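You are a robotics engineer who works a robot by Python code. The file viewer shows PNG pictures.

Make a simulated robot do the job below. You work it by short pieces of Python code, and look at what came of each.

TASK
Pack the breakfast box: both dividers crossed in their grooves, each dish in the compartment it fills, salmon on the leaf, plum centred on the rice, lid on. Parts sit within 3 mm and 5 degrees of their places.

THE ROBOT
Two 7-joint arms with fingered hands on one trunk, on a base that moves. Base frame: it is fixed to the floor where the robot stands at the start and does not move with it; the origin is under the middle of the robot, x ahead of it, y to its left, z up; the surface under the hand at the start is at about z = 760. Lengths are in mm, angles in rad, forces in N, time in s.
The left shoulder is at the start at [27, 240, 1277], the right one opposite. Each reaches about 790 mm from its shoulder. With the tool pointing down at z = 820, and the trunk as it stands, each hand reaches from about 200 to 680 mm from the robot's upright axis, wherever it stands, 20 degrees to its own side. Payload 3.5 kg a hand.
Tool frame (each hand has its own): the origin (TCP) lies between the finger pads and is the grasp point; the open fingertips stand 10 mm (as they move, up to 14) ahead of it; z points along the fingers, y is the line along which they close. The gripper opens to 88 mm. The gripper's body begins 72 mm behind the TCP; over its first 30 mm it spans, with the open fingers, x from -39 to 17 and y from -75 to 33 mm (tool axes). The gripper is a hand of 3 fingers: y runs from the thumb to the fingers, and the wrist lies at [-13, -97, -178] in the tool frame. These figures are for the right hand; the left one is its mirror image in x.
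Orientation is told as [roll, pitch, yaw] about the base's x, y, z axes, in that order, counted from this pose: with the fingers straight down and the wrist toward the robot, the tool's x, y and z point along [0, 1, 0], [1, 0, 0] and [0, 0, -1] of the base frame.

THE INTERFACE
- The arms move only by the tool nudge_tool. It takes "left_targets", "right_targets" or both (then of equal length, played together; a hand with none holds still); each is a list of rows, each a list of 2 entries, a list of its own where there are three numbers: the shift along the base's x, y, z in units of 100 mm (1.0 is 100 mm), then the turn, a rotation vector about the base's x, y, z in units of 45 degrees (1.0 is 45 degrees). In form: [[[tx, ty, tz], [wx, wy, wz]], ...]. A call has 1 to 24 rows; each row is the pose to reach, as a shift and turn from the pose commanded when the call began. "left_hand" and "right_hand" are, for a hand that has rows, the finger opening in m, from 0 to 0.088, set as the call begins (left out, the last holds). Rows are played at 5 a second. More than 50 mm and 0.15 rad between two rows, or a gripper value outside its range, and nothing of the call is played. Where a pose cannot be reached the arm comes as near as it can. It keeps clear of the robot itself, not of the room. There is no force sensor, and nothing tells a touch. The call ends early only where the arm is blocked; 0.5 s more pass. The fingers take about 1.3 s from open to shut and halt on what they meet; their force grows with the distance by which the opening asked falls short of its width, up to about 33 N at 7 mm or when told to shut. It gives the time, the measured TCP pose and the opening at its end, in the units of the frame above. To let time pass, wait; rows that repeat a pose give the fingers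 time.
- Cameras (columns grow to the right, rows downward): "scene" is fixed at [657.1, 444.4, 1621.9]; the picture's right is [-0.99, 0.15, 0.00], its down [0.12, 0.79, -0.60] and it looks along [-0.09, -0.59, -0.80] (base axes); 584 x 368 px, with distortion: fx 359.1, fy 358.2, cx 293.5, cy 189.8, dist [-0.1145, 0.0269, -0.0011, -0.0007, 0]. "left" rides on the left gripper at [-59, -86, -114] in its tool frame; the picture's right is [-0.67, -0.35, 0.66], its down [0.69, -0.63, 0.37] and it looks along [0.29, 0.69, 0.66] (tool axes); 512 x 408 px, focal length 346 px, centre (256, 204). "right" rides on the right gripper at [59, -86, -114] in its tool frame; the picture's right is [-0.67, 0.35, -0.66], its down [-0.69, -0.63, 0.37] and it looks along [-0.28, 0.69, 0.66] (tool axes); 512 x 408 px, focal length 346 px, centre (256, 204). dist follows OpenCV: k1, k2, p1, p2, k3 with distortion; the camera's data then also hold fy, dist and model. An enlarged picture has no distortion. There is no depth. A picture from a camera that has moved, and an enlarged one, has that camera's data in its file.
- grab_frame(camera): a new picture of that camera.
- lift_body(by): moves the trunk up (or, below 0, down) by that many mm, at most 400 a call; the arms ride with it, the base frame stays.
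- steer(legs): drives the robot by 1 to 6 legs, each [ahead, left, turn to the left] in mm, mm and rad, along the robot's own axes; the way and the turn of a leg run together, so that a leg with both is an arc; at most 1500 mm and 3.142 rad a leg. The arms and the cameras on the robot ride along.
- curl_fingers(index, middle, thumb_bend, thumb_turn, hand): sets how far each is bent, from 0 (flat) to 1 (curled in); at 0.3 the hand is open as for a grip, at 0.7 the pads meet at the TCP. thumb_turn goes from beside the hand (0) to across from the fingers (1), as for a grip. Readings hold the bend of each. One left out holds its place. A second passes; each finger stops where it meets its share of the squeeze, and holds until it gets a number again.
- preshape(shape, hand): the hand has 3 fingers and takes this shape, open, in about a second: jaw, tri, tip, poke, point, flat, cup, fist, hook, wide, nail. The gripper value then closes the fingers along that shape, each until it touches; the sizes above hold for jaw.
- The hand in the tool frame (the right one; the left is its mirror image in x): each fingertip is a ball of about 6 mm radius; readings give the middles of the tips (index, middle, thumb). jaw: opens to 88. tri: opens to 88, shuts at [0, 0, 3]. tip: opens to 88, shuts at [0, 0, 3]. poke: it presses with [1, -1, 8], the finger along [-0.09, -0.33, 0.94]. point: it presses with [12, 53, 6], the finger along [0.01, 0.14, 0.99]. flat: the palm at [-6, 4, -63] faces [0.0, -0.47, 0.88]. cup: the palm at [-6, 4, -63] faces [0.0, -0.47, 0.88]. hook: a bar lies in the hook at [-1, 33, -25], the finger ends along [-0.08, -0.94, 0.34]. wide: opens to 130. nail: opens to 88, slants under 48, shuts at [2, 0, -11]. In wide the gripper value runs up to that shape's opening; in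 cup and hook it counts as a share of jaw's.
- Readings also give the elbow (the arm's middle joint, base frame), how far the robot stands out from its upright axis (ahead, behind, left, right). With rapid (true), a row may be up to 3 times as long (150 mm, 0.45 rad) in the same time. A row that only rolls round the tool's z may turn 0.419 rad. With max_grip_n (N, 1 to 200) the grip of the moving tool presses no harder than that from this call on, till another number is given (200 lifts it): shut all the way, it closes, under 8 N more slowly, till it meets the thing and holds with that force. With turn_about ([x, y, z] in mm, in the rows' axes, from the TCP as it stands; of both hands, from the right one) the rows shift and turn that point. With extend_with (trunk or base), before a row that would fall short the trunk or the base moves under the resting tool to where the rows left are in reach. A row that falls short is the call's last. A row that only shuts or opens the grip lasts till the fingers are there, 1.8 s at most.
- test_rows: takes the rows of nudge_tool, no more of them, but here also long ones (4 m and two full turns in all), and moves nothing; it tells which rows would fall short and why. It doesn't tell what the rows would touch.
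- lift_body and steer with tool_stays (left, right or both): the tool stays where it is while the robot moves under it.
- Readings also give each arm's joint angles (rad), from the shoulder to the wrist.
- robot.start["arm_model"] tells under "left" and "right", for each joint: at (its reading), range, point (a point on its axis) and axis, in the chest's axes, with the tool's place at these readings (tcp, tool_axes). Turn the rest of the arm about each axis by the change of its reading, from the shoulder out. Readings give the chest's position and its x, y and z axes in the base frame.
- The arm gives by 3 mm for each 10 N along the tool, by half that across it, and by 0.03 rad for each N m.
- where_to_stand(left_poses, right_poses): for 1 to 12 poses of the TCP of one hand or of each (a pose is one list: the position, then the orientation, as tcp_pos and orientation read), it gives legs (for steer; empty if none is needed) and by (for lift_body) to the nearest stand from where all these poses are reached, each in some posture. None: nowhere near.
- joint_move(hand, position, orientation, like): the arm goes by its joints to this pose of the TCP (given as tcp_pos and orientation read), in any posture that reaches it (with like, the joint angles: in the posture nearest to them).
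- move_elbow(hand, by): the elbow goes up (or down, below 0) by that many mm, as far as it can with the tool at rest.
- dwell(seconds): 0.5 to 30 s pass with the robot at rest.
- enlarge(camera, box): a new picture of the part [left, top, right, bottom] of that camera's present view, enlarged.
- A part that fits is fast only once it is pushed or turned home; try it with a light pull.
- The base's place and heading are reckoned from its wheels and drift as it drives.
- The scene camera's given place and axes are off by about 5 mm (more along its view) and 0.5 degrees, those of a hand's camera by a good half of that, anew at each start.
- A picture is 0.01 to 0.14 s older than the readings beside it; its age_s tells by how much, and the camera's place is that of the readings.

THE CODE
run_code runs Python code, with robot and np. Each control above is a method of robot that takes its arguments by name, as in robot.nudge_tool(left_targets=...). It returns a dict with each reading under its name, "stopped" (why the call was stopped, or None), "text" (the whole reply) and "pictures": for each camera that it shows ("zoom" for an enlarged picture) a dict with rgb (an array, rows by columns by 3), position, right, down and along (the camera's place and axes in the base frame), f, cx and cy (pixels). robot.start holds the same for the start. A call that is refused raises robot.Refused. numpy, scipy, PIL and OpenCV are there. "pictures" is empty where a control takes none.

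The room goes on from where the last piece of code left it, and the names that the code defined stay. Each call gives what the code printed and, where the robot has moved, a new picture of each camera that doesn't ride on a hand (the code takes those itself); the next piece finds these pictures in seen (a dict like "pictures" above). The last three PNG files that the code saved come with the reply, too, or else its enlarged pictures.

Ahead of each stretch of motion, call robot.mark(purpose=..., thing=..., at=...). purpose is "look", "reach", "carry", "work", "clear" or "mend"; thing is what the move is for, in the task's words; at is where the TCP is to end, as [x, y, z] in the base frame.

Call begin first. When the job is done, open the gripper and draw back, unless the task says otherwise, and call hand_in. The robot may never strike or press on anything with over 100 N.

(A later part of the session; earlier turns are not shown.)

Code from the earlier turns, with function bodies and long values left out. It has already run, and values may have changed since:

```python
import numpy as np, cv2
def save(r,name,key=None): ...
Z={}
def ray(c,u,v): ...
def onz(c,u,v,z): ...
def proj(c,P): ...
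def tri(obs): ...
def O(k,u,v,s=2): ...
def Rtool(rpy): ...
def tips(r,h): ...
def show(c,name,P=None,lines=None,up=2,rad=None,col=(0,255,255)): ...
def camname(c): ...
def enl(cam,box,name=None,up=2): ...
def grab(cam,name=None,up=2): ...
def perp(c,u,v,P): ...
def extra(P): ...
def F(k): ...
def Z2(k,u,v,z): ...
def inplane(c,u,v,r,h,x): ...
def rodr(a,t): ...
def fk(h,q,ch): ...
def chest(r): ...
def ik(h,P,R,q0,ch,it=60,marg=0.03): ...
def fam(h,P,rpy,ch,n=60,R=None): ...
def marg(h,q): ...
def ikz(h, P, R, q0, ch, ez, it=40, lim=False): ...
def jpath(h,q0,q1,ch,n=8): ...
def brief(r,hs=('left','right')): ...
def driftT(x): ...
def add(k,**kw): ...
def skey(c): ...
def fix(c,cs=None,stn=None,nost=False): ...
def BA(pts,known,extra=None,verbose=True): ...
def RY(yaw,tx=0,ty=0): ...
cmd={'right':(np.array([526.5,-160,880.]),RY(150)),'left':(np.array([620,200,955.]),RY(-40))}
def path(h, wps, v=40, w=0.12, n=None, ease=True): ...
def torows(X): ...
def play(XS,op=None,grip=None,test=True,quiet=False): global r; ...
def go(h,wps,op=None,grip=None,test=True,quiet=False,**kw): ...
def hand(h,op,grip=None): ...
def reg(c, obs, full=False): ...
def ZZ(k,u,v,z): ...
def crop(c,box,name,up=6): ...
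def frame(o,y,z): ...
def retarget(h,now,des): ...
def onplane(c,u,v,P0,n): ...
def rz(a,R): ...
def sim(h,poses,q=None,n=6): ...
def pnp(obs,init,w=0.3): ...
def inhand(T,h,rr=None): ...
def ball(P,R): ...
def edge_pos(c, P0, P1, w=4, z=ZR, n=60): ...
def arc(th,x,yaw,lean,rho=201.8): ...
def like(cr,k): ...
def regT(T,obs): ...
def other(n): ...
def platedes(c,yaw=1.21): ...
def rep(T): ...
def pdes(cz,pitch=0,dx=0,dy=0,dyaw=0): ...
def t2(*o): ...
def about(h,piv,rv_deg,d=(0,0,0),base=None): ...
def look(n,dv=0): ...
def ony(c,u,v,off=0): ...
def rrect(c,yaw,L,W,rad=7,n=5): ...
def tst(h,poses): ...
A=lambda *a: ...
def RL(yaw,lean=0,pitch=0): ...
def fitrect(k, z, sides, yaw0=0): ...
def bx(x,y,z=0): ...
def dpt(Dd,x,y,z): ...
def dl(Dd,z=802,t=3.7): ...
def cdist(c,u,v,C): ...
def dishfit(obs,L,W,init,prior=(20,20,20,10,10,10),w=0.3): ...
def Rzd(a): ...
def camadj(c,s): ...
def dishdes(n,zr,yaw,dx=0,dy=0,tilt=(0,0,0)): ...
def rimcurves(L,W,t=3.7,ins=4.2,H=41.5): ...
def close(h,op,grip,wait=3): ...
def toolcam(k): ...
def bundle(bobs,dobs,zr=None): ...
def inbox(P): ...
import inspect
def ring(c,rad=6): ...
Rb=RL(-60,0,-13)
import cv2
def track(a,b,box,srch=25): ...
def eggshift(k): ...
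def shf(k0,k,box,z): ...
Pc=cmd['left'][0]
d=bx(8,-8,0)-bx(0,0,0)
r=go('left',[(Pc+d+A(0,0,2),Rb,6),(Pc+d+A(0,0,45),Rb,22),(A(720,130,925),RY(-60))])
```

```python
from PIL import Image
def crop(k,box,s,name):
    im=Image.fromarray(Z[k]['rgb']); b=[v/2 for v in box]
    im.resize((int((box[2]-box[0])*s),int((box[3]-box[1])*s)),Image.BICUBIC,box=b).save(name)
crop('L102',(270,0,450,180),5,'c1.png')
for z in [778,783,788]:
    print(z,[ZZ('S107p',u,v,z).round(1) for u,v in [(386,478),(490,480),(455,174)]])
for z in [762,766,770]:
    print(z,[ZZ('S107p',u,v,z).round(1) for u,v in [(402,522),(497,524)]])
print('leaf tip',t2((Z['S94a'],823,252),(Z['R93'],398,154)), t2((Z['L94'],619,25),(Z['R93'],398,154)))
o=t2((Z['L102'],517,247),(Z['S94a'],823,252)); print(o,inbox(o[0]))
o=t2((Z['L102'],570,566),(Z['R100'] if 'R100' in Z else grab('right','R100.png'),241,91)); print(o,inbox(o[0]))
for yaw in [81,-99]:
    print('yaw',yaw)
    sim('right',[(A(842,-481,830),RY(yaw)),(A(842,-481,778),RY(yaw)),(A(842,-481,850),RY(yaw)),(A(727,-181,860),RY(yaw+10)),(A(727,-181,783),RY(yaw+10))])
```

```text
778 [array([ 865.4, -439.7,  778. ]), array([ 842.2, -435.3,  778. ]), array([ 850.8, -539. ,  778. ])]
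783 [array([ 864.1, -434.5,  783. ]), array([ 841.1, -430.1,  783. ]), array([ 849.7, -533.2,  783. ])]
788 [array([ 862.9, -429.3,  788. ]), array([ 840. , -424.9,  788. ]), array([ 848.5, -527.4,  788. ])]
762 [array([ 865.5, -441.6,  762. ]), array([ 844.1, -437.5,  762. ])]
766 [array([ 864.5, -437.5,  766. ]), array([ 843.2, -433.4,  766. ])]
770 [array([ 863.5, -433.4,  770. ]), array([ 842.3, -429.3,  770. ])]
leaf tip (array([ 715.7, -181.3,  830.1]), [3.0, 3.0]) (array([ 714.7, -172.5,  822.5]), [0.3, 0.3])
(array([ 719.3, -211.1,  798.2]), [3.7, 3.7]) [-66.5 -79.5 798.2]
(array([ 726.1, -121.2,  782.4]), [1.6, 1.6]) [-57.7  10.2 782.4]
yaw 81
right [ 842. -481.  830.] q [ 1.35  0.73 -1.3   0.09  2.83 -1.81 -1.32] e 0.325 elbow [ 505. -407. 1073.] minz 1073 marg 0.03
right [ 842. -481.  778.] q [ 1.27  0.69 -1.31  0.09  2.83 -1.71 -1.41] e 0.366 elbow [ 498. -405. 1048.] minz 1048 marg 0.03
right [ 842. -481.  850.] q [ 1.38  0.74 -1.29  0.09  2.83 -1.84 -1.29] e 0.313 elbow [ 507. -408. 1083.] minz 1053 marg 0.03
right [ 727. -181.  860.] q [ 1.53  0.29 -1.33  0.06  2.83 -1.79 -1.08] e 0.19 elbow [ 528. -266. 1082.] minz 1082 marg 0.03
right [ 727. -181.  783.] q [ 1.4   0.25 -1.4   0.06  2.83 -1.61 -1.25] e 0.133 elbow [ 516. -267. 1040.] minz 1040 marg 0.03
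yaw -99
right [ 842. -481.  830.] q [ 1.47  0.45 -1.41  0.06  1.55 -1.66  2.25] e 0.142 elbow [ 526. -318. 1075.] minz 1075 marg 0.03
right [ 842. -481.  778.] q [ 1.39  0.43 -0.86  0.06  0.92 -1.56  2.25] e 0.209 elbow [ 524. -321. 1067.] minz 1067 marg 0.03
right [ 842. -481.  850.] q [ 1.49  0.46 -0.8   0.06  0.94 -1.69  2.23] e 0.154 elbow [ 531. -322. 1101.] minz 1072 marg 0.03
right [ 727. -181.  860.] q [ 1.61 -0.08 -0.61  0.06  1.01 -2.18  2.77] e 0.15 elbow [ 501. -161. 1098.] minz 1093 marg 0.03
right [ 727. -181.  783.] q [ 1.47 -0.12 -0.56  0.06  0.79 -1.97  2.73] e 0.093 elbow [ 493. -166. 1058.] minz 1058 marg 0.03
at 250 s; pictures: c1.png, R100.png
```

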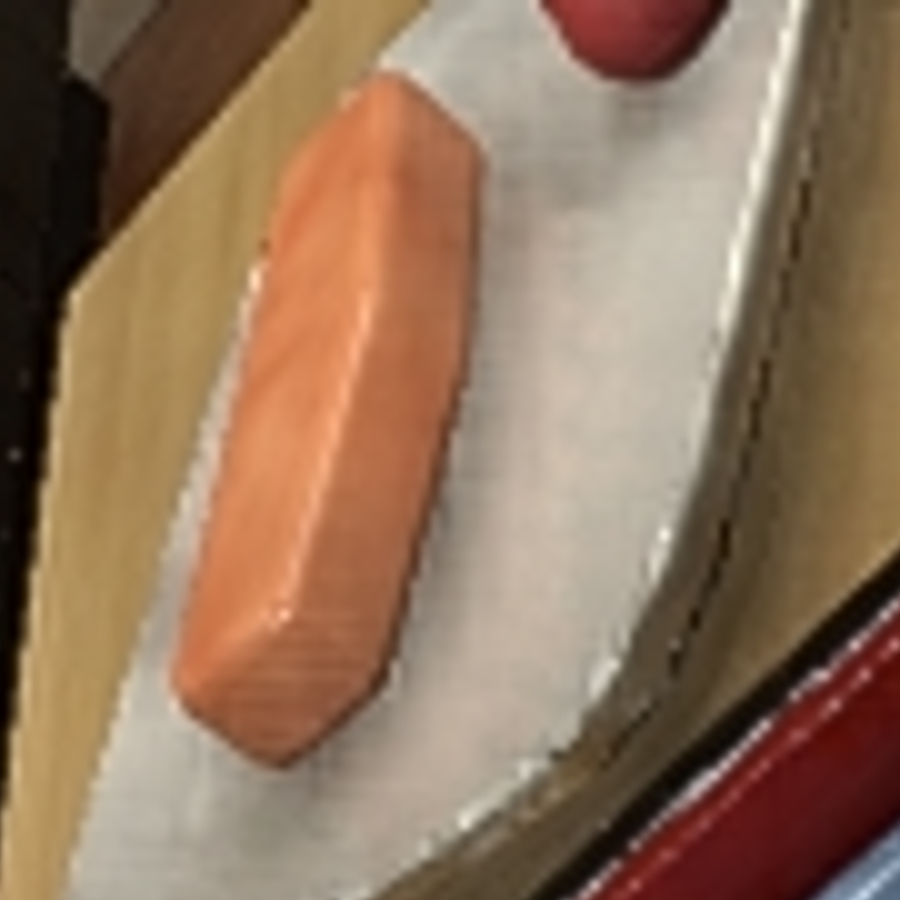

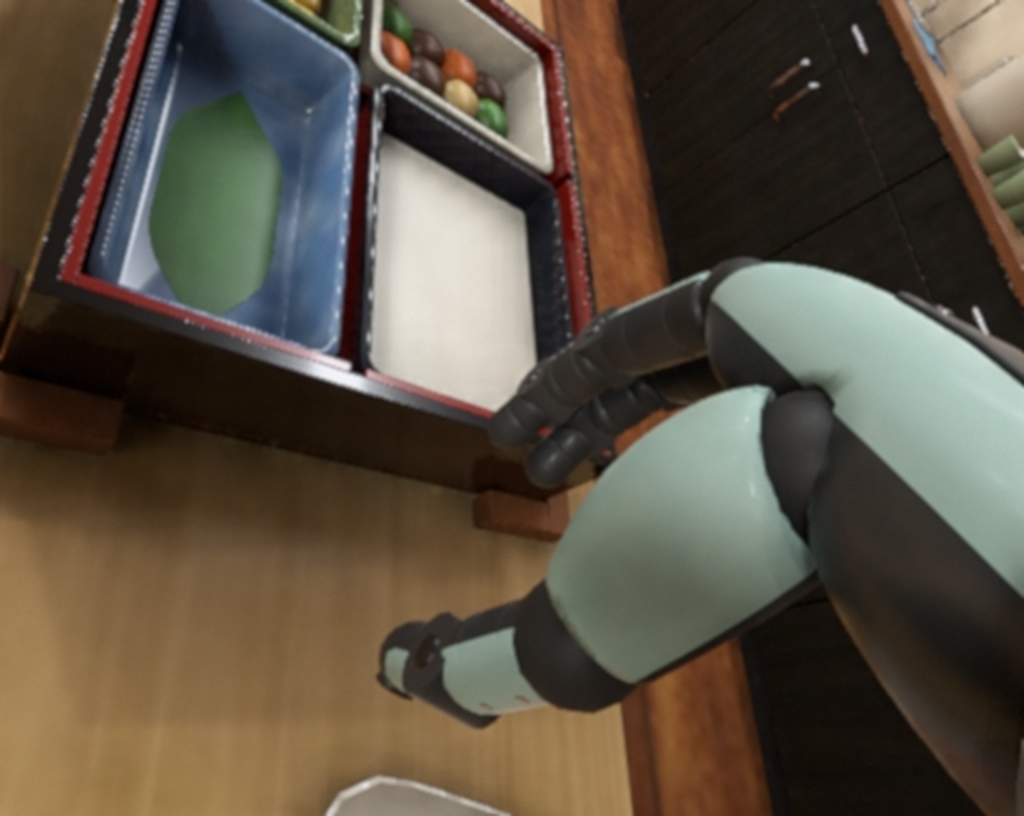

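```python
d=np.radians
print(robot.where_to_stand(right_poses=[[842,-481,778,0,0,d(81)],[842,-481,850,0,0,d(81)],[727,-181,785,0,0,d(91)],[727,-181,860,0,0,d(91)]])['text'])
sc=seen['scene']
print([onplane(sc,u/2,v/2,760.5).round(0) for u,v in [(665,173),(868,690)]])
Z['S108']=enl('scene',[214,163,262,222],'S108.png'); Z['R108']=enl('right',[30,0,200,180],'R108.png'); Z['L108']=enl('left',[290,0,390,90],'L108.png')
```

```text
legs: [[0.0, -225.0, 0.0], [0.0, 0.0, 0.262]]
by: -100.0
Traceback (most recent call last):
  File "code192", line 4, in <module>
    print([onplane(sc,u/2,v/2,760.5).round(0) for u,v in [(665,173),(868,690)]])
           ~~~~~~~^^^^^^^^^^^^^^^^^^
TypeError: onplane() missing 1 required positional argument: 'n'
at 250 s; pictures: scene
```

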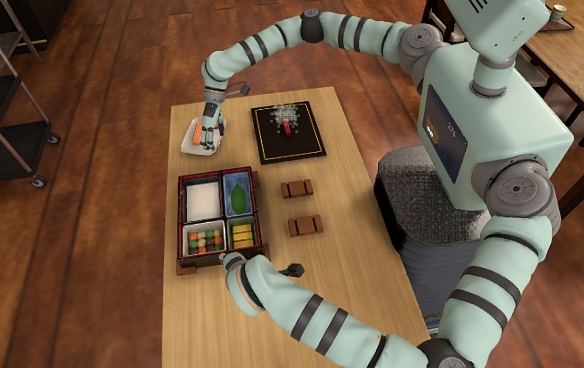

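```python
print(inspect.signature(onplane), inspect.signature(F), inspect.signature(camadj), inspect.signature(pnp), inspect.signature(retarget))
Z['S108e']=enl('scene',[300,70,470,368],'S108e.png')
Z['S108']=enl('scene',[214,163,262,222],'S108.png'); Z['R108']=enl('right',[30,0,200,180],'R108.png'); Z['L108']=enl('left',[290,0,390,90],'L108.png')
Z['S108f']=grab('scene','S108f.png')
try: print([ZZ('S108f',u,v,760.5).round(0) for u,v in [(665,173),(868,690),(343,213)]])
except Exception as e: print(e)
Image.open('S108.png').save('S108.png');Image.open('R108.png').save('R108.png');Image.open('L108.png').save('L108.png')
```

```text
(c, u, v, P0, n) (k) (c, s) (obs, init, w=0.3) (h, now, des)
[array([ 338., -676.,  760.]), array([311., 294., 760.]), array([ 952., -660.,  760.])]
at 250 s; pictures: S108.png, R108.png, L108.png
```

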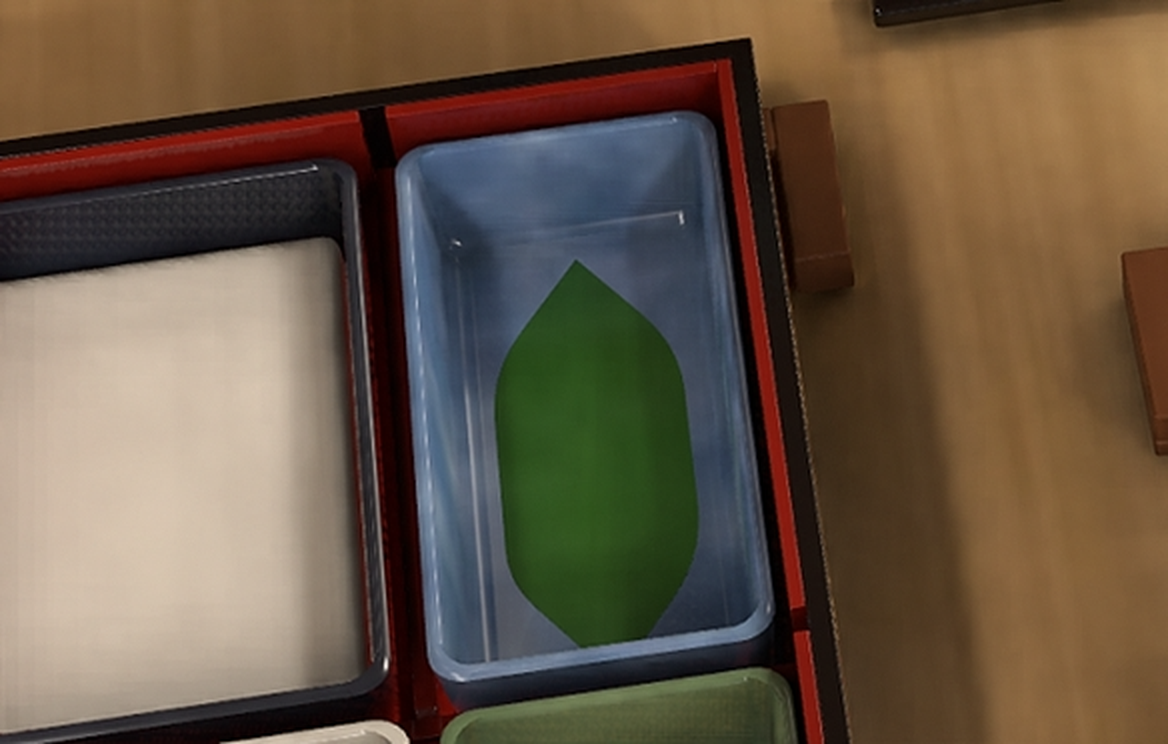

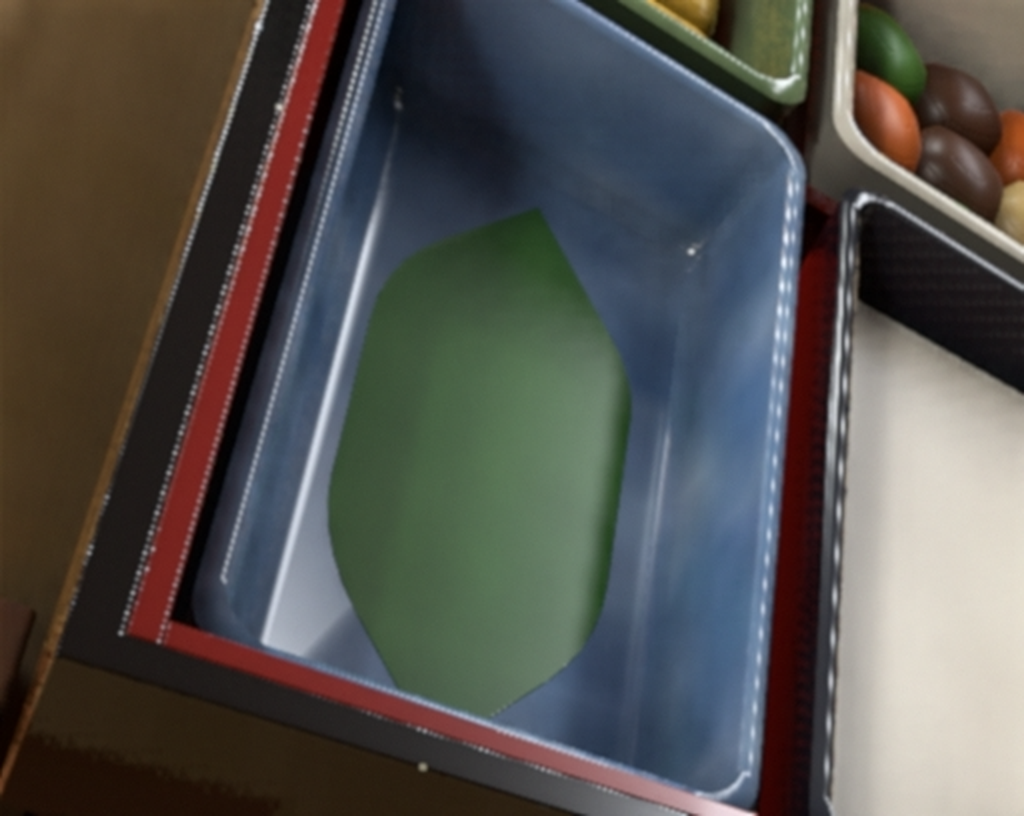

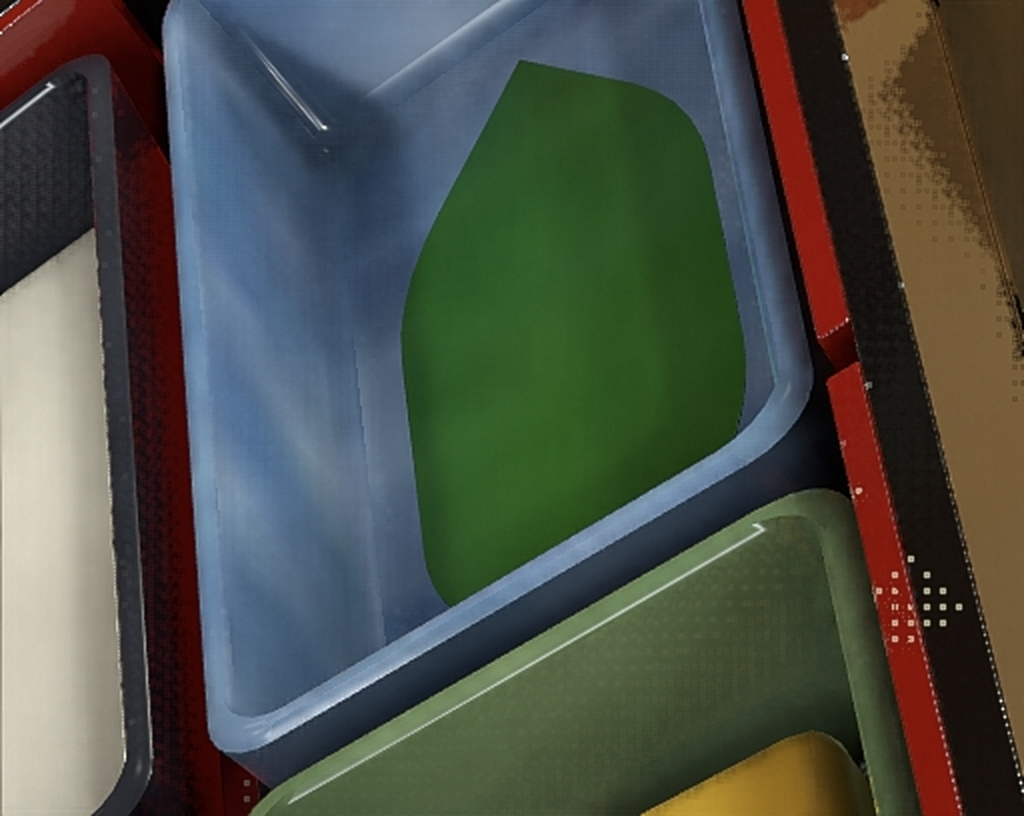

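```python
for z in [770,773,776,779,782]:
    a=inbox(ZZ('S108',576,260,z)); b=inbox(ZZ('L108',519,60,z)); c=inbox(ZZ('R108',539,209,z))
    print(z,a.round(1)[:2],b.round(1)[:2],c.round(1)[:2],((a+c)/2).round(1)[:2], 'sides',[inbox(ZZ(k,u,v,z))[0].round(1) for k,u,v in [('S108',500,480),('S108',691,450),('R108',352,395),('R108',620,520),('L108',412,450),('L108',725,240)]])
Z['R108b']=enl('right',[170,30,300,220],'R108b.png'); Z['S108b']=enl('scene',[176,165,230,228],'S108b.png')
```

```text
770 [ -58.1 -115.9] [ -56.5 -124.9] [-56.3  20.6] [-57.2 -47.7] sides [np.float64(-35.5), np.float64(-79.8), np.float64(-79.5), np.float64(-33.6), np.float64(-33.4), np.float64(-79.0)]
773 [ -58.3 -113.5] [ -57.6 -120. ] [-57.1  17. ] [-57.7 -48.2] sides [np.float64(-35.7), np.float64(-79.9), np.float64(-80.0), np.float64(-34.7), np.float64(-34.7), np.float64(-79.8)]
776 [ -58.5 -111.1] [ -58.7 -115.2] [-57.8  13.5] [-58.2 -48.8] sides [np.float64(-36.0), np.float64(-80.0), np.float64(-80.4), np.float64(-35.8), np.float64(-36.1), np.float64(-80.7)]
779 [ -58.7 -108.7] [ -59.8 -110.4] [-58.6   9.9] [-58.6 -49.4] sides [np.float64(-36.3), np.float64(-80.1), np.float64(-80.9), np.float64(-36.8), np.float64(-37.4), np.float64(-81.6)]
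782 [ -58.9 -106.2] [ -60.9 -105.6] [-59.3   6.4] [-59.1 -49.9] sides [np.float64(-36.6), np.float64(-80.2), np.float64(-81.3), np.float64(-37.9), np.float64(-38.8), np.float64(-82.4)]
at 250 s; pictures: R108b.png, S108b.png
```

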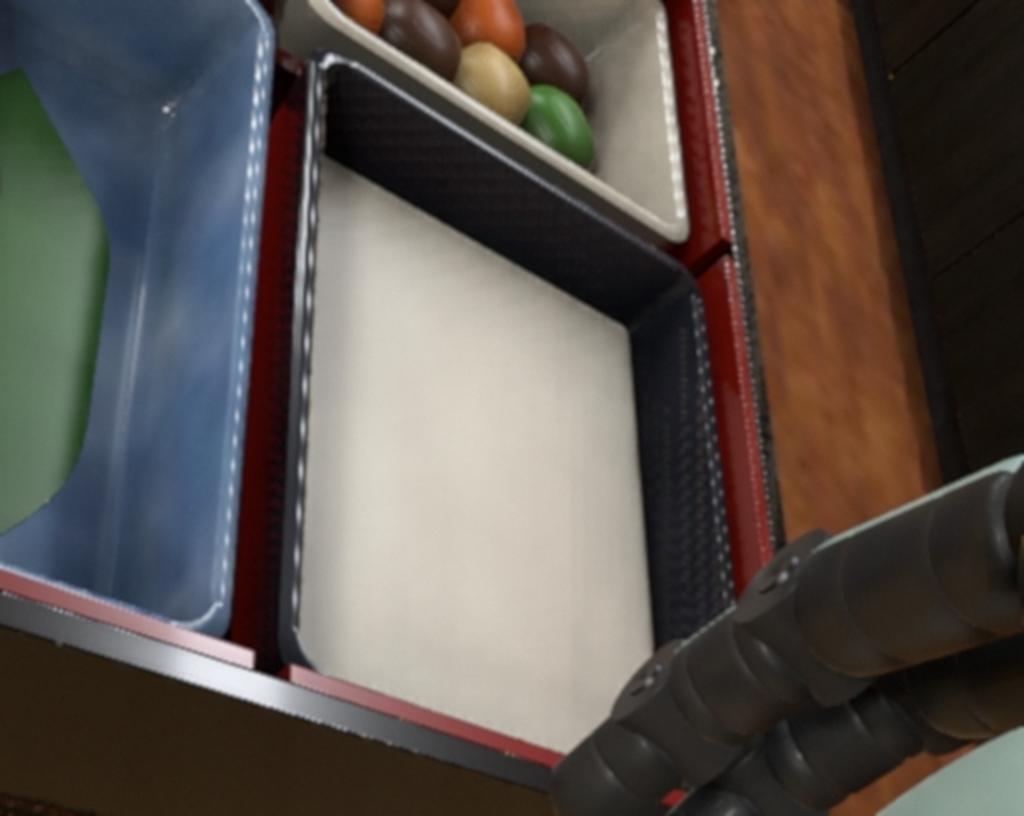

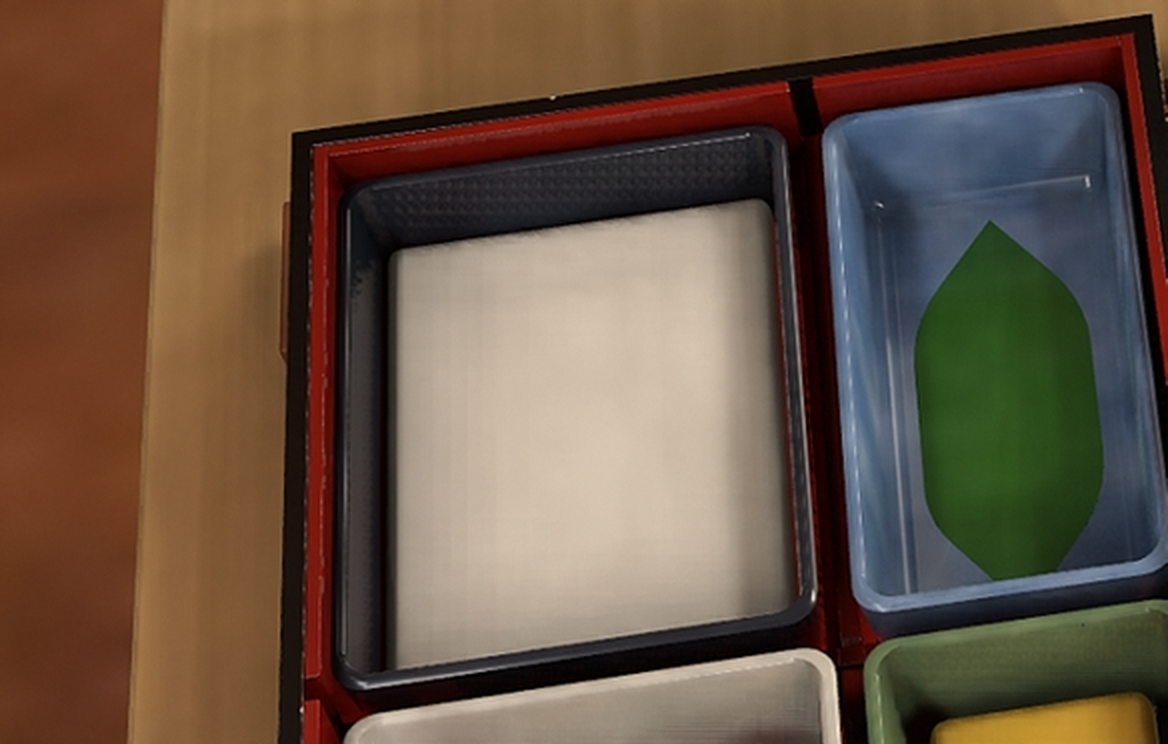

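```python
for z in [784,787,790,793]:
    f=lambda k,u,v: inbox(ZZ(k,u,v,z))
    print(z,'+x',[f(*o)[0].round(1) for o in [('S108b',389,300),('S108b',388,640),('R108b',634,380),('R108b',651,620)]],'-x',f('S108b',773,230)[0].round(1),'-y',[f(*o)[1].round(1) for o in [('S108b',420,245),('S108b',740,200)]],'+y',[f(*o)[1].round(1) for o in [('R108b',340,163),('R108b',610,313)]])
poses=[[842,-481,778,0,0,d(81)],[842,-481,850,0,0,d(81)],[727,-181,785,0,0,d(91)],[727,-181,860,0,0,d(91)],
       [787,-509,778,0,0,d(60)],[828,-179,800,0,0,d(60)],[549,-455,785,0,0,d(2)],[784,-130,835,0,0,d(1)],[784,-130,860,0,0,d(1)]]
print(robot.where_to_stand(right_poses=poses)['text'])
for ln in [10,15,20]:
    o=[]
    for P,y in [((842,-481,778),81),((842,-481,850),81),((727,-181,785),91),((727,-181,860),91)]:
        R=RL(y,ln,0)
        if (R@np.array([-13,-97,-178]))[0]>(RL(y,0,0)@np.array([-13,-97,-178]))[0]: R=RL(y,-ln,0)
        from scipy.spatial.transform import Rotation as Rot
        e=Rot.from_matrix(R@RY(0).T).as_euler('xyz')
        o.append(list(map(float,P))+list(map(float,e)))
    print(ln,robot.where_to_stand(right_poses=o)['text'])
```

```text
784 +x [np.float64(91.4), np.float64(91.4), np.float64(95.9), np.float64(94.9)] -x -4.4 -y [np.float64(-122.7), np.float64(-122.7)] +y [np.float64(26.9), np.float64(28.5)]
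787 +x [np.float64(90.7), np.float64(90.6), np.float64(92.9), np.float64(91.9)] -x -4.8 -y [np.float64(-120.2), np.float64(-120.2)] +y [np.float64(23.0), np.float64(24.6)]
790 +x [np.float64(90.0), np.float64(89.9), np.float64(89.9), np.float64(88.9)] -x -5.2 -y [np.float64(-117.7), np.float64(-117.7)] +y [np.float64(19.1), np.float64(20.7)]
793 +x [np.float64(89.2), np.float64(89.2), np.float64(86.9), np.float64(85.9)] -x -5.6 -y [np.float64(-115.3), np.float64(-115.3)] +y [np.float64(15.2), np.float64(16.8)]
legs: [[1050.0, -300.0, 0.0], [0.0, 0.0, -1.571]]
by: 0.0
10 legs: [[0.0, -300.0, 0.0], [0.0, 0.0, 0.262]]
by: -100.0
15 legs: [[0.0, -225.0, 0.0], [0.0, 0.0, 0.262]]
by: -100.0
20 legs: [[0.0, -225.0, 0.0]]
by: -200.0
at 250 s; pictures: scene
```

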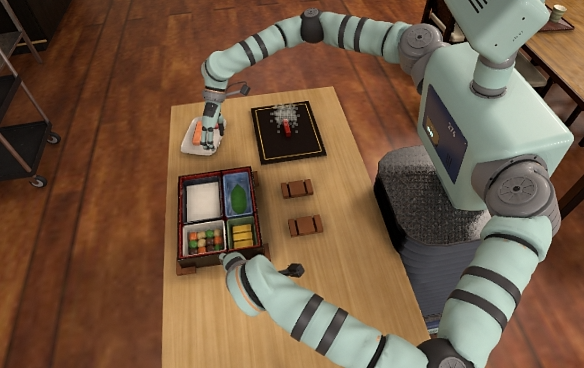

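```python
print(robot.where_to_stand(right_poses=[[842,-481,778,0,0,d(-99)],[842,-481,850,0,0,d(-99)],[727,-181,785,0,0,d(-89)],[727,-181,860,0,0,d(-89)]])['text'])
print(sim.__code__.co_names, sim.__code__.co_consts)
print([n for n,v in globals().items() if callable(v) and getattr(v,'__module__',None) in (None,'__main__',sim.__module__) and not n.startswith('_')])
for j in robot.start['arm_model']['right']['joints'] if 'joints' in robot.start['arm_model']['right'] else []: print(j)
print(robot.start['arm_model']['right'].keys())
```

```text
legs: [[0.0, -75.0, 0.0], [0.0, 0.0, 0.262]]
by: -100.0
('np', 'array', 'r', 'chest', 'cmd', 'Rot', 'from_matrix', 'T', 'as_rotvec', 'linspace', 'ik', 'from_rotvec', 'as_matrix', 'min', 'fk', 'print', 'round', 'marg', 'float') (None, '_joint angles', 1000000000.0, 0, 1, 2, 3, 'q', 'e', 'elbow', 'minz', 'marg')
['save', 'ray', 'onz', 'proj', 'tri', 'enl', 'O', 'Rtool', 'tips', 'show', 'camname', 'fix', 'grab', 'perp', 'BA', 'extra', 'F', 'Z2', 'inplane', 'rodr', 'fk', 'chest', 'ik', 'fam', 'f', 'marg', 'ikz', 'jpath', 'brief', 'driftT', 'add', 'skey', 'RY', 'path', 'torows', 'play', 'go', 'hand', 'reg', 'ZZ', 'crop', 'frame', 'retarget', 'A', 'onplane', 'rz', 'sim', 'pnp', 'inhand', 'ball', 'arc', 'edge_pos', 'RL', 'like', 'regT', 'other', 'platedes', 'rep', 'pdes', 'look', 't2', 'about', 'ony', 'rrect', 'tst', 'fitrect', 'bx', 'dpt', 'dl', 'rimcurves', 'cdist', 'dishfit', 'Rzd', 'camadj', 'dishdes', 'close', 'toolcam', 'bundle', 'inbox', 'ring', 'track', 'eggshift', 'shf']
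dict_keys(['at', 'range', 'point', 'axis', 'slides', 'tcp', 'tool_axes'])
at 250 s; pictures: scene
```

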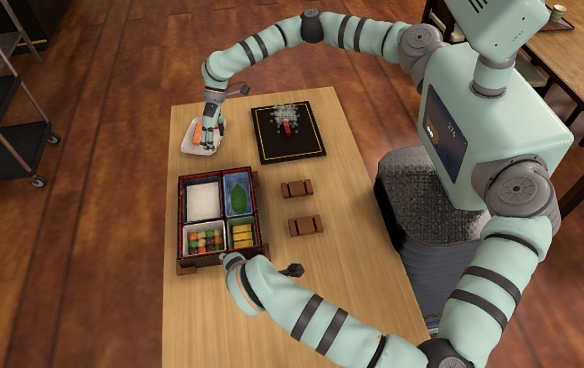

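```python
print(np.round(robot.start['arm_model']['right']['range'],2).tolist())
B=A(149.2,-59.4,0)
def eq(P,R,dx,dy,th,dz=0):
    Q=Rzd(-th); return (B+Q@(P-B-A(dx,dy,dz)),Q@R)
seq=[(A(842,-481,840),RY(81)),(A(842,-481,776),RY(81)),(A(842,-481,850),RY(81)),(A(727,-181,860),RY(91)),(A(727,-181,787),RY(91)),(A(727,-181,860),RY(91)),
     (A(787,-509,850),RY(50)),(A(787,-509,778),RY(50)),(A(828,-179,860),RY(50)),(A(828,-179,800),RY(50)),(A(549,-455,860),RY(2)),(A(549,-455,785),RY(2)),(A(784,-130,860),RY(1)),(A(784,-130,835),RY(1))]
for dx,dy,th in [(0,-225,20),(0,-200,30),(20,-250,20)]:
    print('---',dx,dy,th)
    sim('right',[eq(P,R,dx,dy,th) for P,R in seq])
```

```text
[[-1.15, 2.97], [-0.4, 2.57], [-2.57, 2.57], [0.03, 2.51], [-2.86, 2.86], [-2.86, 2.86], [-3.0, 3.0]]
--- 0 -225 20
right [ 733. -481.  840.] q [ 1.13  1.17 -1.15  0.89  2.64 -1.29 -1.02] e 0.0 elbow [ 423. -525. 1092.] minz 1092 marg 0.22
right [ 733. -481.  776.] q [ 1.06  1.02 -1.14  0.68  2.65 -1.27 -1.17] e 0.0 elbow [ 437. -501. 1053.] minz 1053 marg 0.21
right [ 733. -481.  850.] q [ 1.14  1.19 -1.16  0.91  2.64 -1.3  -1.  ] e 0.001 elbow [ 422. -527. 1098.] minz 1061 marg 0.22
right [ 728. -160.  860.] q [ 1.44  0.87 -1.41  1.39  2.14 -0.87 -0.4 ] e 0.0 elbow [ 498. -437. 1112.] minz 1104 marg 0.72
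right [ 728. -160.  787.] q [ 1.31  0.77 -1.41  1.26  2.1  -0.79 -0.53] e 0.001 elbow [ 497. -422. 1066.] minz 1066 marg 0.77
right [ 728. -160.  860.] q [ 1.44  0.87 -1.41  1.39  2.14 -0.87 -0.4 ] e 0.0 elbow [ 498. -437. 1112.] minz 1074 marg 0.72
right [ 672. -489.  850.] q [ 1.12  1.58 -1.4   1.57  2.23 -0.56 -0.43] e 0.0 elbow [ 340. -578. 1159.] minz 1122 marg 0.63
right [ 672. -489.  778.] q [ 0.98  1.44 -1.38  1.45  2.26 -0.45 -0.6 ] e 0.0 elbow [ 357. -571. 1116.] minz 1116 marg 0.61
right [ 823. -193.  860.] q [ 1.63  0.76 -1.73  1.14  1.81 -0.61  0.41] e 0.0 elbow [ 519. -393. 1145.] minz 1128 marg 0.83
right [ 823. -193.  800.] q [ 1.52  0.67 -1.73  1.02  1.77 -0.52  0.34] e 0.001 elbow [ 521. -379. 1105.] minz 1105 marg 0.83
right [ 467. -356.  860.] q [ 1.94  1.45 -2.54  2.48  0.65 -1.19  2.55] e 0.192 elbow [ 385. -540. 1235.] minz 1159 marg 0.03
right [ 467. -356.  785.] q [ 1.65  1.24 -2.53  2.48  0.46 -1.5   2.97] e 0.038 elbow [ 434. -518. 1176.] minz 1176 marg 0.03
right [ 799. -131.  860.] q [ 1.9   0.45 -2.08  1.21  1.59 -1.05  2.02] e 0.0 elbow [ 533. -286. 1190.] minz 1190 marg 0.49
right [ 799. -131.  835.] q [ 1.85  0.42 -2.09  1.17  1.55 -1.02  2.03] e 0.0 elbow [ 535. -281. 1173.] minz 1173 marg 0.47
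--- 0 -200 30
right [ 638. -598.  840.] q [ 0.85  1.48 -1.09  1.04  2.83 -1.21 -1.16] e 0.001 elbow [ 338. -579. 1118.] minz 1118 marg 0.03
right [ 638. -598.  776.] q [ 0.8   1.33 -1.08  0.88  2.83 -1.19 -1.28] e 0.0 elbow [ 353. -567. 1075.] minz 1075 marg 0.03
right [ 638. -598.  850.] q [ 0.86  1.5  -1.08  1.05  2.83 -1.22 -1.14] e 0.001 elbow [ 336. -580. 1123.] minz 1084 marg 0.03
right [ 689. -280.  860.] q [ 1.28  1.23 -1.34  1.65  2.07 -0.79 -0.35] e 0.0 elbow [ 427. -526. 1125.] minz 1125 marg 0.79
right [ 689. -280.  787.] q [ 1.16  1.12 -1.35  1.54  2.01 -0.68 -0.48] e 0.001 elbow [ 433. -514. 1083.] minz 1083 marg 0.85
right [ 689. -280.  860.] q [ 1.28  1.23 -1.34  1.65  2.07 -0.79 -0.35] e 0.001 elbow [ 427. -526. 1125.] minz 1090 marg 0.79
right [ 577. -594.  850.] q [ 0.76  1.85 -1.27  1.63  2.73 -0.46 -0.93] e 0.001 elbow [ 264. -591. 1199.] minz 1138 marg 0.13
right [ 577. -594.  778.] q [ 0.64  1.69 -1.25  1.51  2.83 -0.37 -1.15] e 0.0 elbow [ 283. -595. 1150.] minz 1150 marg 0.04
right [ 777. -329.  860.] q [ 1.83  1.05 -2.19  1.45  1.74 -0.29  0.55] e 0.0 elbow [ 478. -460. 1210.] minz 1159 marg 0.38
right [ 777. -329.  800.] q [ 1.72  0.95 -2.24  1.35  1.59 -0.16  0.65] e 0.001 elbow [ 494. -444. 1175.] minz 1175 marg 0.33
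right [ 398. -429.  860.] q [ 1.78  2.17 -2.54  2.48  0.44 -0.86  2.  ] e 0.245 elbow [ 175. -584. 1209.] minz 1167 marg 0.03
right [ 398. -429.  785.] q [ 1.4   1.61 -2.54  2.48  0.13 -1.39  2.91] e 0.09 elbow [ 327. -581. 1174.] minz 1174 marg 0.03
right [ 764. -265.  860.] q [ 1.93  0.78 -2.19  1.56  1.43 -1.05  2.25] e 0.001 elbow [ 513. -381. 1223.] minz 1191 marg 0.38
right [ 764. -265.  835.] q [ 1.88  0.75 -2.19  1.52  1.38 -1.03  2.28] e 0.0 elbow [ 519. -376. 1206.] minz 1206 marg 0.37
--- 20 -250 20
right [ 723. -451.  840.] q [ 1.12  1.23 -1.18  1.09  2.57 -1.16 -0.95] e 0.0 elbow [ 412. -536. 1100.] minz 1100 marg 0.29
right [ 723. -451.  776.] q [ 1.04  1.1  -1.17  0.93  2.57 -1.11 -1.09] e 0.0 elbow [ 421. -518. 1061.] minz 1061 marg 0.29
right [ 723. -451.  850.] q [ 1.13  1.25 -1.18  1.11  2.58 -1.17 -0.93] e 0.001 elbow [ 410. -538. 1105.] minz 1069 marg 0.29
right [ 717. -130.  860.] q [ 1.47  0.83 -1.44  1.43  2.06 -0.82 -0.29] e 0.0 elbow [ 505. -424. 1115.] minz 1110 marg 0.8
right [ 717. -130.  787.] q [ 1.34  0.73 -1.45  1.3   2.01 -0.74 -0.42] e 0.001 elbow [ 503. -409. 1069.] minz 1069 marg 0.85
right [ 717. -130.  860.] q [ 1.47  0.83 -1.44  1.43  2.06 -0.82 -0.29] e 0.001 elbow [ 505. -424. 1115.] minz 1076 marg 0.8
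right [ 661. -458.  850.] q [ 1.2   1.59 -1.49  1.7   2.04 -0.49 -0.24] e 0.001 elbow [ 340. -577. 1168.] minz 1126 marg 0.81
right [ 661. -458.  778.] q [ 1.07  1.46 -1.5   1.58  2.04 -0.35 -0.38] e 0.0 elbow [ 360. -570. 1128.] minz 1128 marg 0.83
right [ 813. -162.  860.] q [ 1.63  0.73 -1.69  1.19  1.67 -0.66  0.58] e 0.001 elbow [ 522. -384. 1141.] minz 1140 marg 0.88
right [ 813. -162.  800.] q [ 1.52  0.64 -1.7   1.07  1.61 -0.56  0.53] e 0.001 elbow [ 523. -370. 1102.] minz 1102 marg 0.87
right [ 456. -326.  860.] q [ 1.97  1.16 -2.54  2.48  0.77 -1.31  2.83] e 0.234 elbow [ 451. -483. 1240.] minz 1141 marg 0.03
code12:25: RuntimeWarning: divide by zero encountered in scalar divide
  dq*=min(1,0.4/np.abs(dq).max());q=np.clip(q+dq,lo,hi)
right [ 456. -326.  785.] q [ 1.5   1.17 -2.33  2.48  0.59 -1.65  2.97] e 0.078 elbow [ 443. -512. 1142.] minz 1142 marg 0.03
right [ 788. -101.  860.] q [ 1.81  0.43 -1.87  1.19  1.52 -1.24  2.07] e 0.0 elbow [ 535. -286. 1165.] minz 1164 marg 0.69
right [ 788. -101.  835.] q [ 1.76  0.4  -1.89  1.15  1.48 -1.2   2.07] e 0.0 elbow [ 535. -281. 1148.] minz 1148 marg 0.68
at 250 s; pictures: none, as the robot has not moved
```

```python
lid=[(A(549,-455,860),RY(2)),(A(549,-455,785),RY(2)),(A(549,-455,860),RY(2)),(A(784,-130,860),RY(1)),(A(784,-130,835),RY(1))]
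print('left cross'); sim('left',[eq(P,R,10,-235,20) for P,R in lid])
print('left long'); sim('left',[eq(P,Rzd(-90)@R,10,-235,20) for P,R in lid])
print('right cross, trunk up'); sim('right',[eq(P,R,10-18,-235-6,20,90) for P,R in lid])
print('right long'); sim('right',[eq(P,Rzd(90)@R,10,-235,20) for P,R in lid])
print(robot.steer.__doc__)
```

```text
left cross
left [ 461. -344.  860.] q [ 1.56 -0.36 -1.36  1.27  1.22 -1.91  2.22] e 0.0 elbow [ 442.  -23. 1053.] minz 1052 marg 0.04
left [ 461. -344.  785.] q [ 1.51 -0.37 -1.57  1.17  1.12 -1.65  2.21] e 0.025 elbow [ 436.  -22. 1036.] minz 1036 marg 0.03
left [ 461. -344.  860.] q [ 1.73 -0.33 -1.46  1.27  1.34 -1.77  2.28] e 0.001 elbow [ 449.  -30. 1090.] minz 1051 marg 0.07
left [ 793. -119.  860.] q [ 1.56  0.3  -1.38  0.98  1.29 -1.07  1.17] e 0.0 elbow [ 529.  146. 1092.] minz 1092 marg 0.7
left [ 793. -119.  835.] q [ 1.53  0.26 -1.4   0.93  1.25 -1.02  1.15] e 0.0 elbow [ 526.  140. 1078.] minz 1078 marg 0.67
left long
left [ 461. -344.  860.] q [ 1.45 -0.16 -1.2   1.19  1.69 -1.18 -0.05] e 0.0 elbow [ 476.   31. 1038.] minz 1037 marg 0.24
left [ 461. -344.  785.] q [ 1.32 -0.23 -1.27  1.03  1.61 -1.06 -0.23] e 0.0 elbow [ 453.   25. 1000.] minz 1000 marg 0.18
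left [ 461. -344.  860.] q [ 1.45 -0.16 -1.2   1.19  1.69 -1.18 -0.05] e 0.001 elbow [ 476.   31. 1037.] minz 1006 marg 0.24
left [ 793. -119.  860.] q [ 1.61 -0.01 -0.57  0.06  1.94 -1.67 -1.14] e 0.19 elbow [ 511.   62. 1104.] minz 1036 marg 0.03
left [ 793. -119.  835.] q [ 1.58 -0.01  0.52  0.06  0.83 -1.63 -1.18] e 0.21 elbow [ 520.   91. 1101.] minz 1101 marg 0.03
right cross, trunk up
right [ 480. -344.  770.] q [ 0.78  1.4  -1.48  2.48  0.58 -1.62  2.46] e 0.001 elbow [ 335. -576. 1082.] minz 1082 marg 0.03
right [ 480. -344.  695.] q [ 0.69  1.24 -1.55  2.25  0.39 -1.52  2.48] e 0.0 elbow [ 338. -561. 1033.] minz 1033 marg 0.26
right [ 480. -344.  770.] q [ 0.78  1.4  -1.48  2.48  0.59 -1.62  2.46] e 0.0 elbow [ 335. -576. 1082.] minz 1041 marg 0.03
right [ 812. -119.  770.] q [ 1.36  0.3  -1.31  0.87  1.02 -1.32  1.8 ] e 0.0 elbow [ 514. -286. 1032.] minz 1027 marg 0.7
right [ 812. -119.  745.] q [ 1.33  0.25 -1.33  0.77  0.99 -1.23  1.76] e 0.0 elbow [ 509. -273. 1021.] minz 1021 marg 0.65
right long
right [ 461. -344.  860.] q [ 0.95  1.87 -1.37  2.37  2.13 -0.5  -0.82] e 0.001 elbow [ 266. -589. 1208.] minz 1129 marg 0.14
right [ 461. -344.  785.] q [ 0.85  1.68 -1.45  2.23  1.92 -0.36 -0.84] e 0.0 elbow [ 296. -592. 1158.] minz 1158 marg 0.28
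right [ 461. -344.  860.] q [ 0.95  1.87 -1.37  2.37  2.13 -0.5  -0.82] e 0.0 elbow [ 266. -589. 1208.] minz 1167 marg 0.14
right [ 793. -119.  860.] q [ 1.44  0.55 -1.23  0.87  2.19 -1.09 -0.53] e 0.0 elbow [ 524. -350. 1083.] minz 1083 marg 0.67
right [ 793. -119.  835.] q [ 1.41  0.51 -1.23  0.82  2.19 -1.07 -0.58] e 0.0 elbow [ 522. -343. 1069.] minz 1069 marg 0.68
None
at 250 s; pictures: none, as the robot has not moved
```

```python
c=enl('scene',[360,120,540,368],'S109.png'); Z['S109']=c
def circ(cx,cy,rad,z): return np.array([[cx+rad*np.cos(a),cy+rad*np.sin(a),z] for a in np.linspace(0,2*np.pi,60)])
show(c,'S109.png',lines=[circ(149,-59,150,760),circ(149,-59,100,760),np.array([[338,-676,760],[311,294,760]])])
for P in [[[842,-481,776,0,0,d(81)],[842,-481,850,0,0,d(81)]]]:
    print(robot.where_to_stand(right_poses=P)['text'])
sim('right',[eq(P,R,0,-250,17) for P,R in seq[:4]])
sim('right',[eq(P,R,0,-235,20) for P,R in seq[:4]])
```

```text
legs: [[900.0, -75.0, 0.0]]
by: -200.0
right [ 762. -426.  840.] q [ 1.21  1.05 -1.18  0.84  2.59 -1.29 -0.97] e 0.0 elbow [ 452. -496. 1087.] minz 1087 marg 0.27
right [ 762. -426.  776.] q [ 1.14  0.9  -1.16  0.61  2.6  -1.28 -1.13] e 0.0 elbow [ 464. -466. 1049.] minz 1049 marg 0.26
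right [ 762. -426.  850.] q [ 1.22  1.07 -1.18  0.86  2.59 -1.29 -0.95] e 0.001 elbow [ 451. -498. 1092.] minz 1056 marg 0.27
right [ 739. -106.  860.] q [ 1.49  0.71 -1.42  1.24  2.17 -0.9  -0.42] e 0.0 elbow [ 518. -389. 1107.] minz 1098 marg 0.69
right [ 736. -472.  840.] q [ 1.14  1.17 -1.16  0.9   2.63 -1.27 -1.  ] e 0.0 elbow [ 426. -523. 1092.] minz 1092 marg 0.24
right [ 736. -472.  776.] q [ 1.07  1.02 -1.14  0.71  2.63 -1.25 -1.15] e 0.0 elbow [ 438. -499. 1053.] minz 1053 marg 0.23
right [ 736. -472.  850.] q [ 1.15  1.18 -1.16  0.92  2.63 -1.28 -0.98] e 0.001 elbow [ 424. -525. 1098.] minz 1061 marg 0.23
right [ 731. -150.  860.] q [ 1.45  0.84 -1.42  1.36  2.14 -0.87 -0.39] e 0.0 elbow [ 502. -429. 1111.] minz 1104 marg 0.73
at 250 s; pictures: scene, S109.png
```

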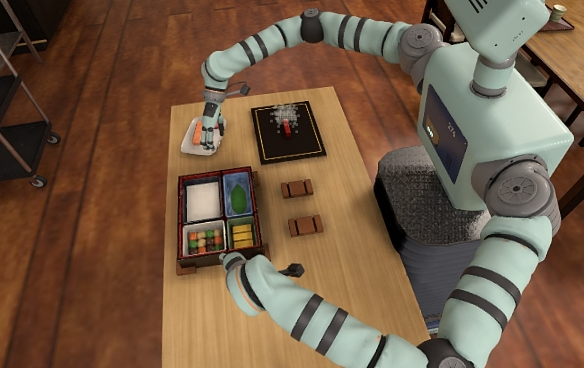

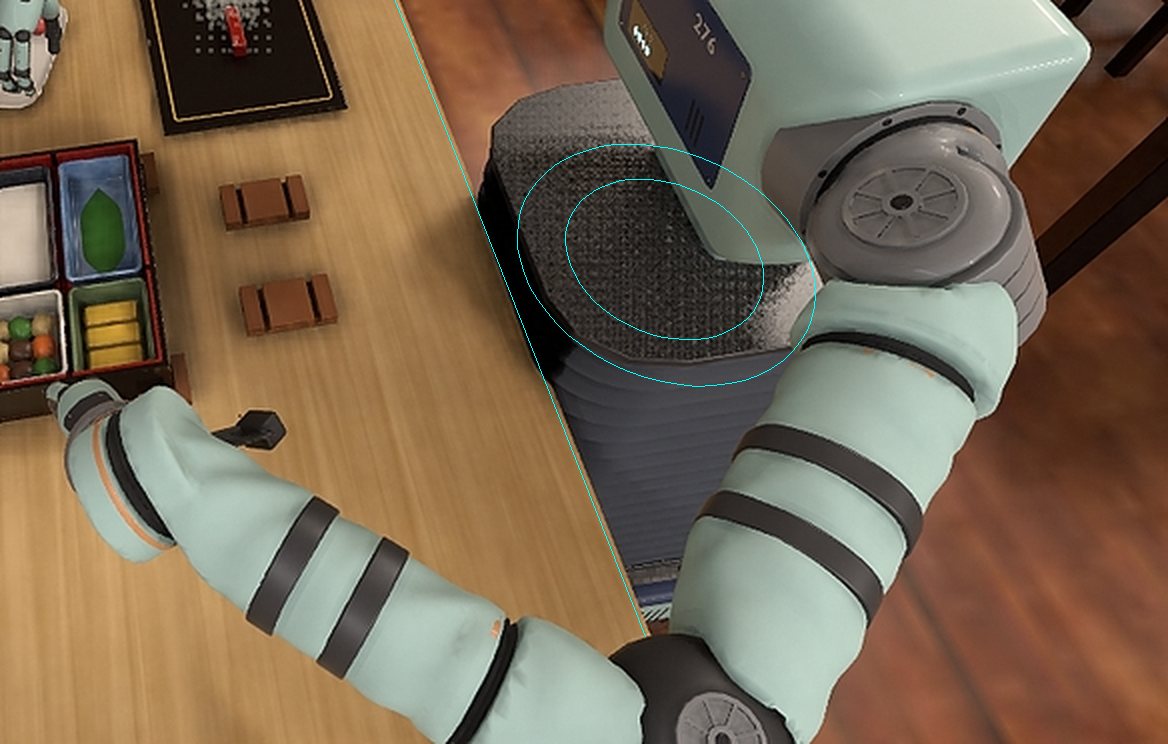

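```python
pts=[(620,79),(560,84),(515,100),(493,125),(491,150),(540,285),(570,330),(620,357),(700,359),(790,346)]
for z in [600,650,700,750]:
    print(z,[tuple((ZZ('S109',u,v,z)[:2]-B[:2]).round(0)) for u,v in pts])
```

```text
600 [(np.float64(-146.0), np.float64(-403.0)), (np.float64(-60.0), np.float64(-407.0)), (np.float64(12.0), np.float64(-388.0)), (np.float64(56.0), np.float64(-348.0)), (np.float64(72.0), np.float64(-306.0)), (np.float64(76.0), np.float64(-91.0)), (np.float64(62.0), np.float64(-26.0)), (np.float64(17.0), np.float64(17.0)), (np.float64(-72.0), np.float64(34.0)), (np.float64(-181.0), np.float64(34.0))]
650 [(np.float64(-114.0), np.float64(-359.0)), (np.float64(-32.0), np.float64(-363.0)), (np.float64(37.0), np.float64(-345.0)), (np.float64(78.0), np.float64(-307.0)), (np.float64(93.0), np.float64(-266.0)), (np.float64(97.0), np.float64(-62.0)), (np.float64(84.0), np.float64(-0.0)), (np.float64(41.0), np.float64(40.0)), (np.float64(-43.0), np.float64(56.0)), (np.float64(-147.0), np.float64(57.0))]
700 [(np.float64(-82.0), np.float64(-315.0)), (np.float64(-4.0), np.float64(-319.0)), (np.float64(61.0), np.float64(-301.0)), (np.float64(100.0), np.float64(-265.0)), (np.float64(115.0), np.float64(-227.0)), (np.float64(119.0), np.float64(-34.0)), (np.float64(106.0), np.float64(25.0)), (np.float64(66.0), np.float64(64.0)), (np.float64(-15.0), np.float64(79.0)), (np.float64(-113.0), np.float64(79.0))]
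750 [(np.float64(-50.0), np.float64(-271.0)), (np.float64(24.0), np.float64(-274.0)), (np.float64(85.0), np.float64(-258.0)), (np.float64(123.0), np.float64(-224.0)), (np.float64(136.0), np.float64(-188.0)), (np.float64(140.0), np.float64(-5.0)), (np.float64(128.0), np.float64(51.0)), (np.float64(90.0), np.float64(87.0)), (np.float64(14.0), np.float64(102.0)), (np.float64(-80.0), np.float64(102.0))]
at 250 s; pictures: none, as the robot has not moved
```

```python
c=enl('scene',[365,140,445,300],'S110.png'); Z['S110']=c
print([tuple((ZZ('S109',u,v,876)[:2]-B[:2]).round(0)) for u,v in pts])
for yy in [-90,-110,-130]:
    print(yy,[ (onplane(Z['S109'],u,v,A(0,-59.4+yy,0),A(0,1,0))-B).round(0) for u,v in [(491,135),(489,160),(483,180),(478,205)]])
```

```text
[(np.float64(31.0), np.float64(-160.0)), (np.float64(94.0), np.float64(-163.0)), (np.float64(147.0), np.float64(-149.0)), (np.float64(179.0), np.float64(-120.0)), (np.float64(190.0), np.float64(-89.0)), (np.float64(193.0), np.float64(68.0)), (np.float64(183.0), np.float64(115.0)), (np.float64(151.0), np.float64(146.0)), (np.float64(86.0), np.float64(159.0)), (np.float64(6.0), np.float64(159.0))]
-90 [array([181., -90., 879.]), array([175., -90., 839.]), array([175., -90., 806.]), array([173., -90., 762.])]
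-110 [array([ 170., -110.,  854.]), array([ 164., -110.,  813.]), array([ 164., -110.,  779.]), array([ 161., -110.,  733.])]
-130 [array([ 159., -130.,  829.]), array([ 153., -130.,  786.]), array([ 153., -130.,  751.]), array([ 150., -130.,  704.])]
at 250 s; pictures: S110.png
```

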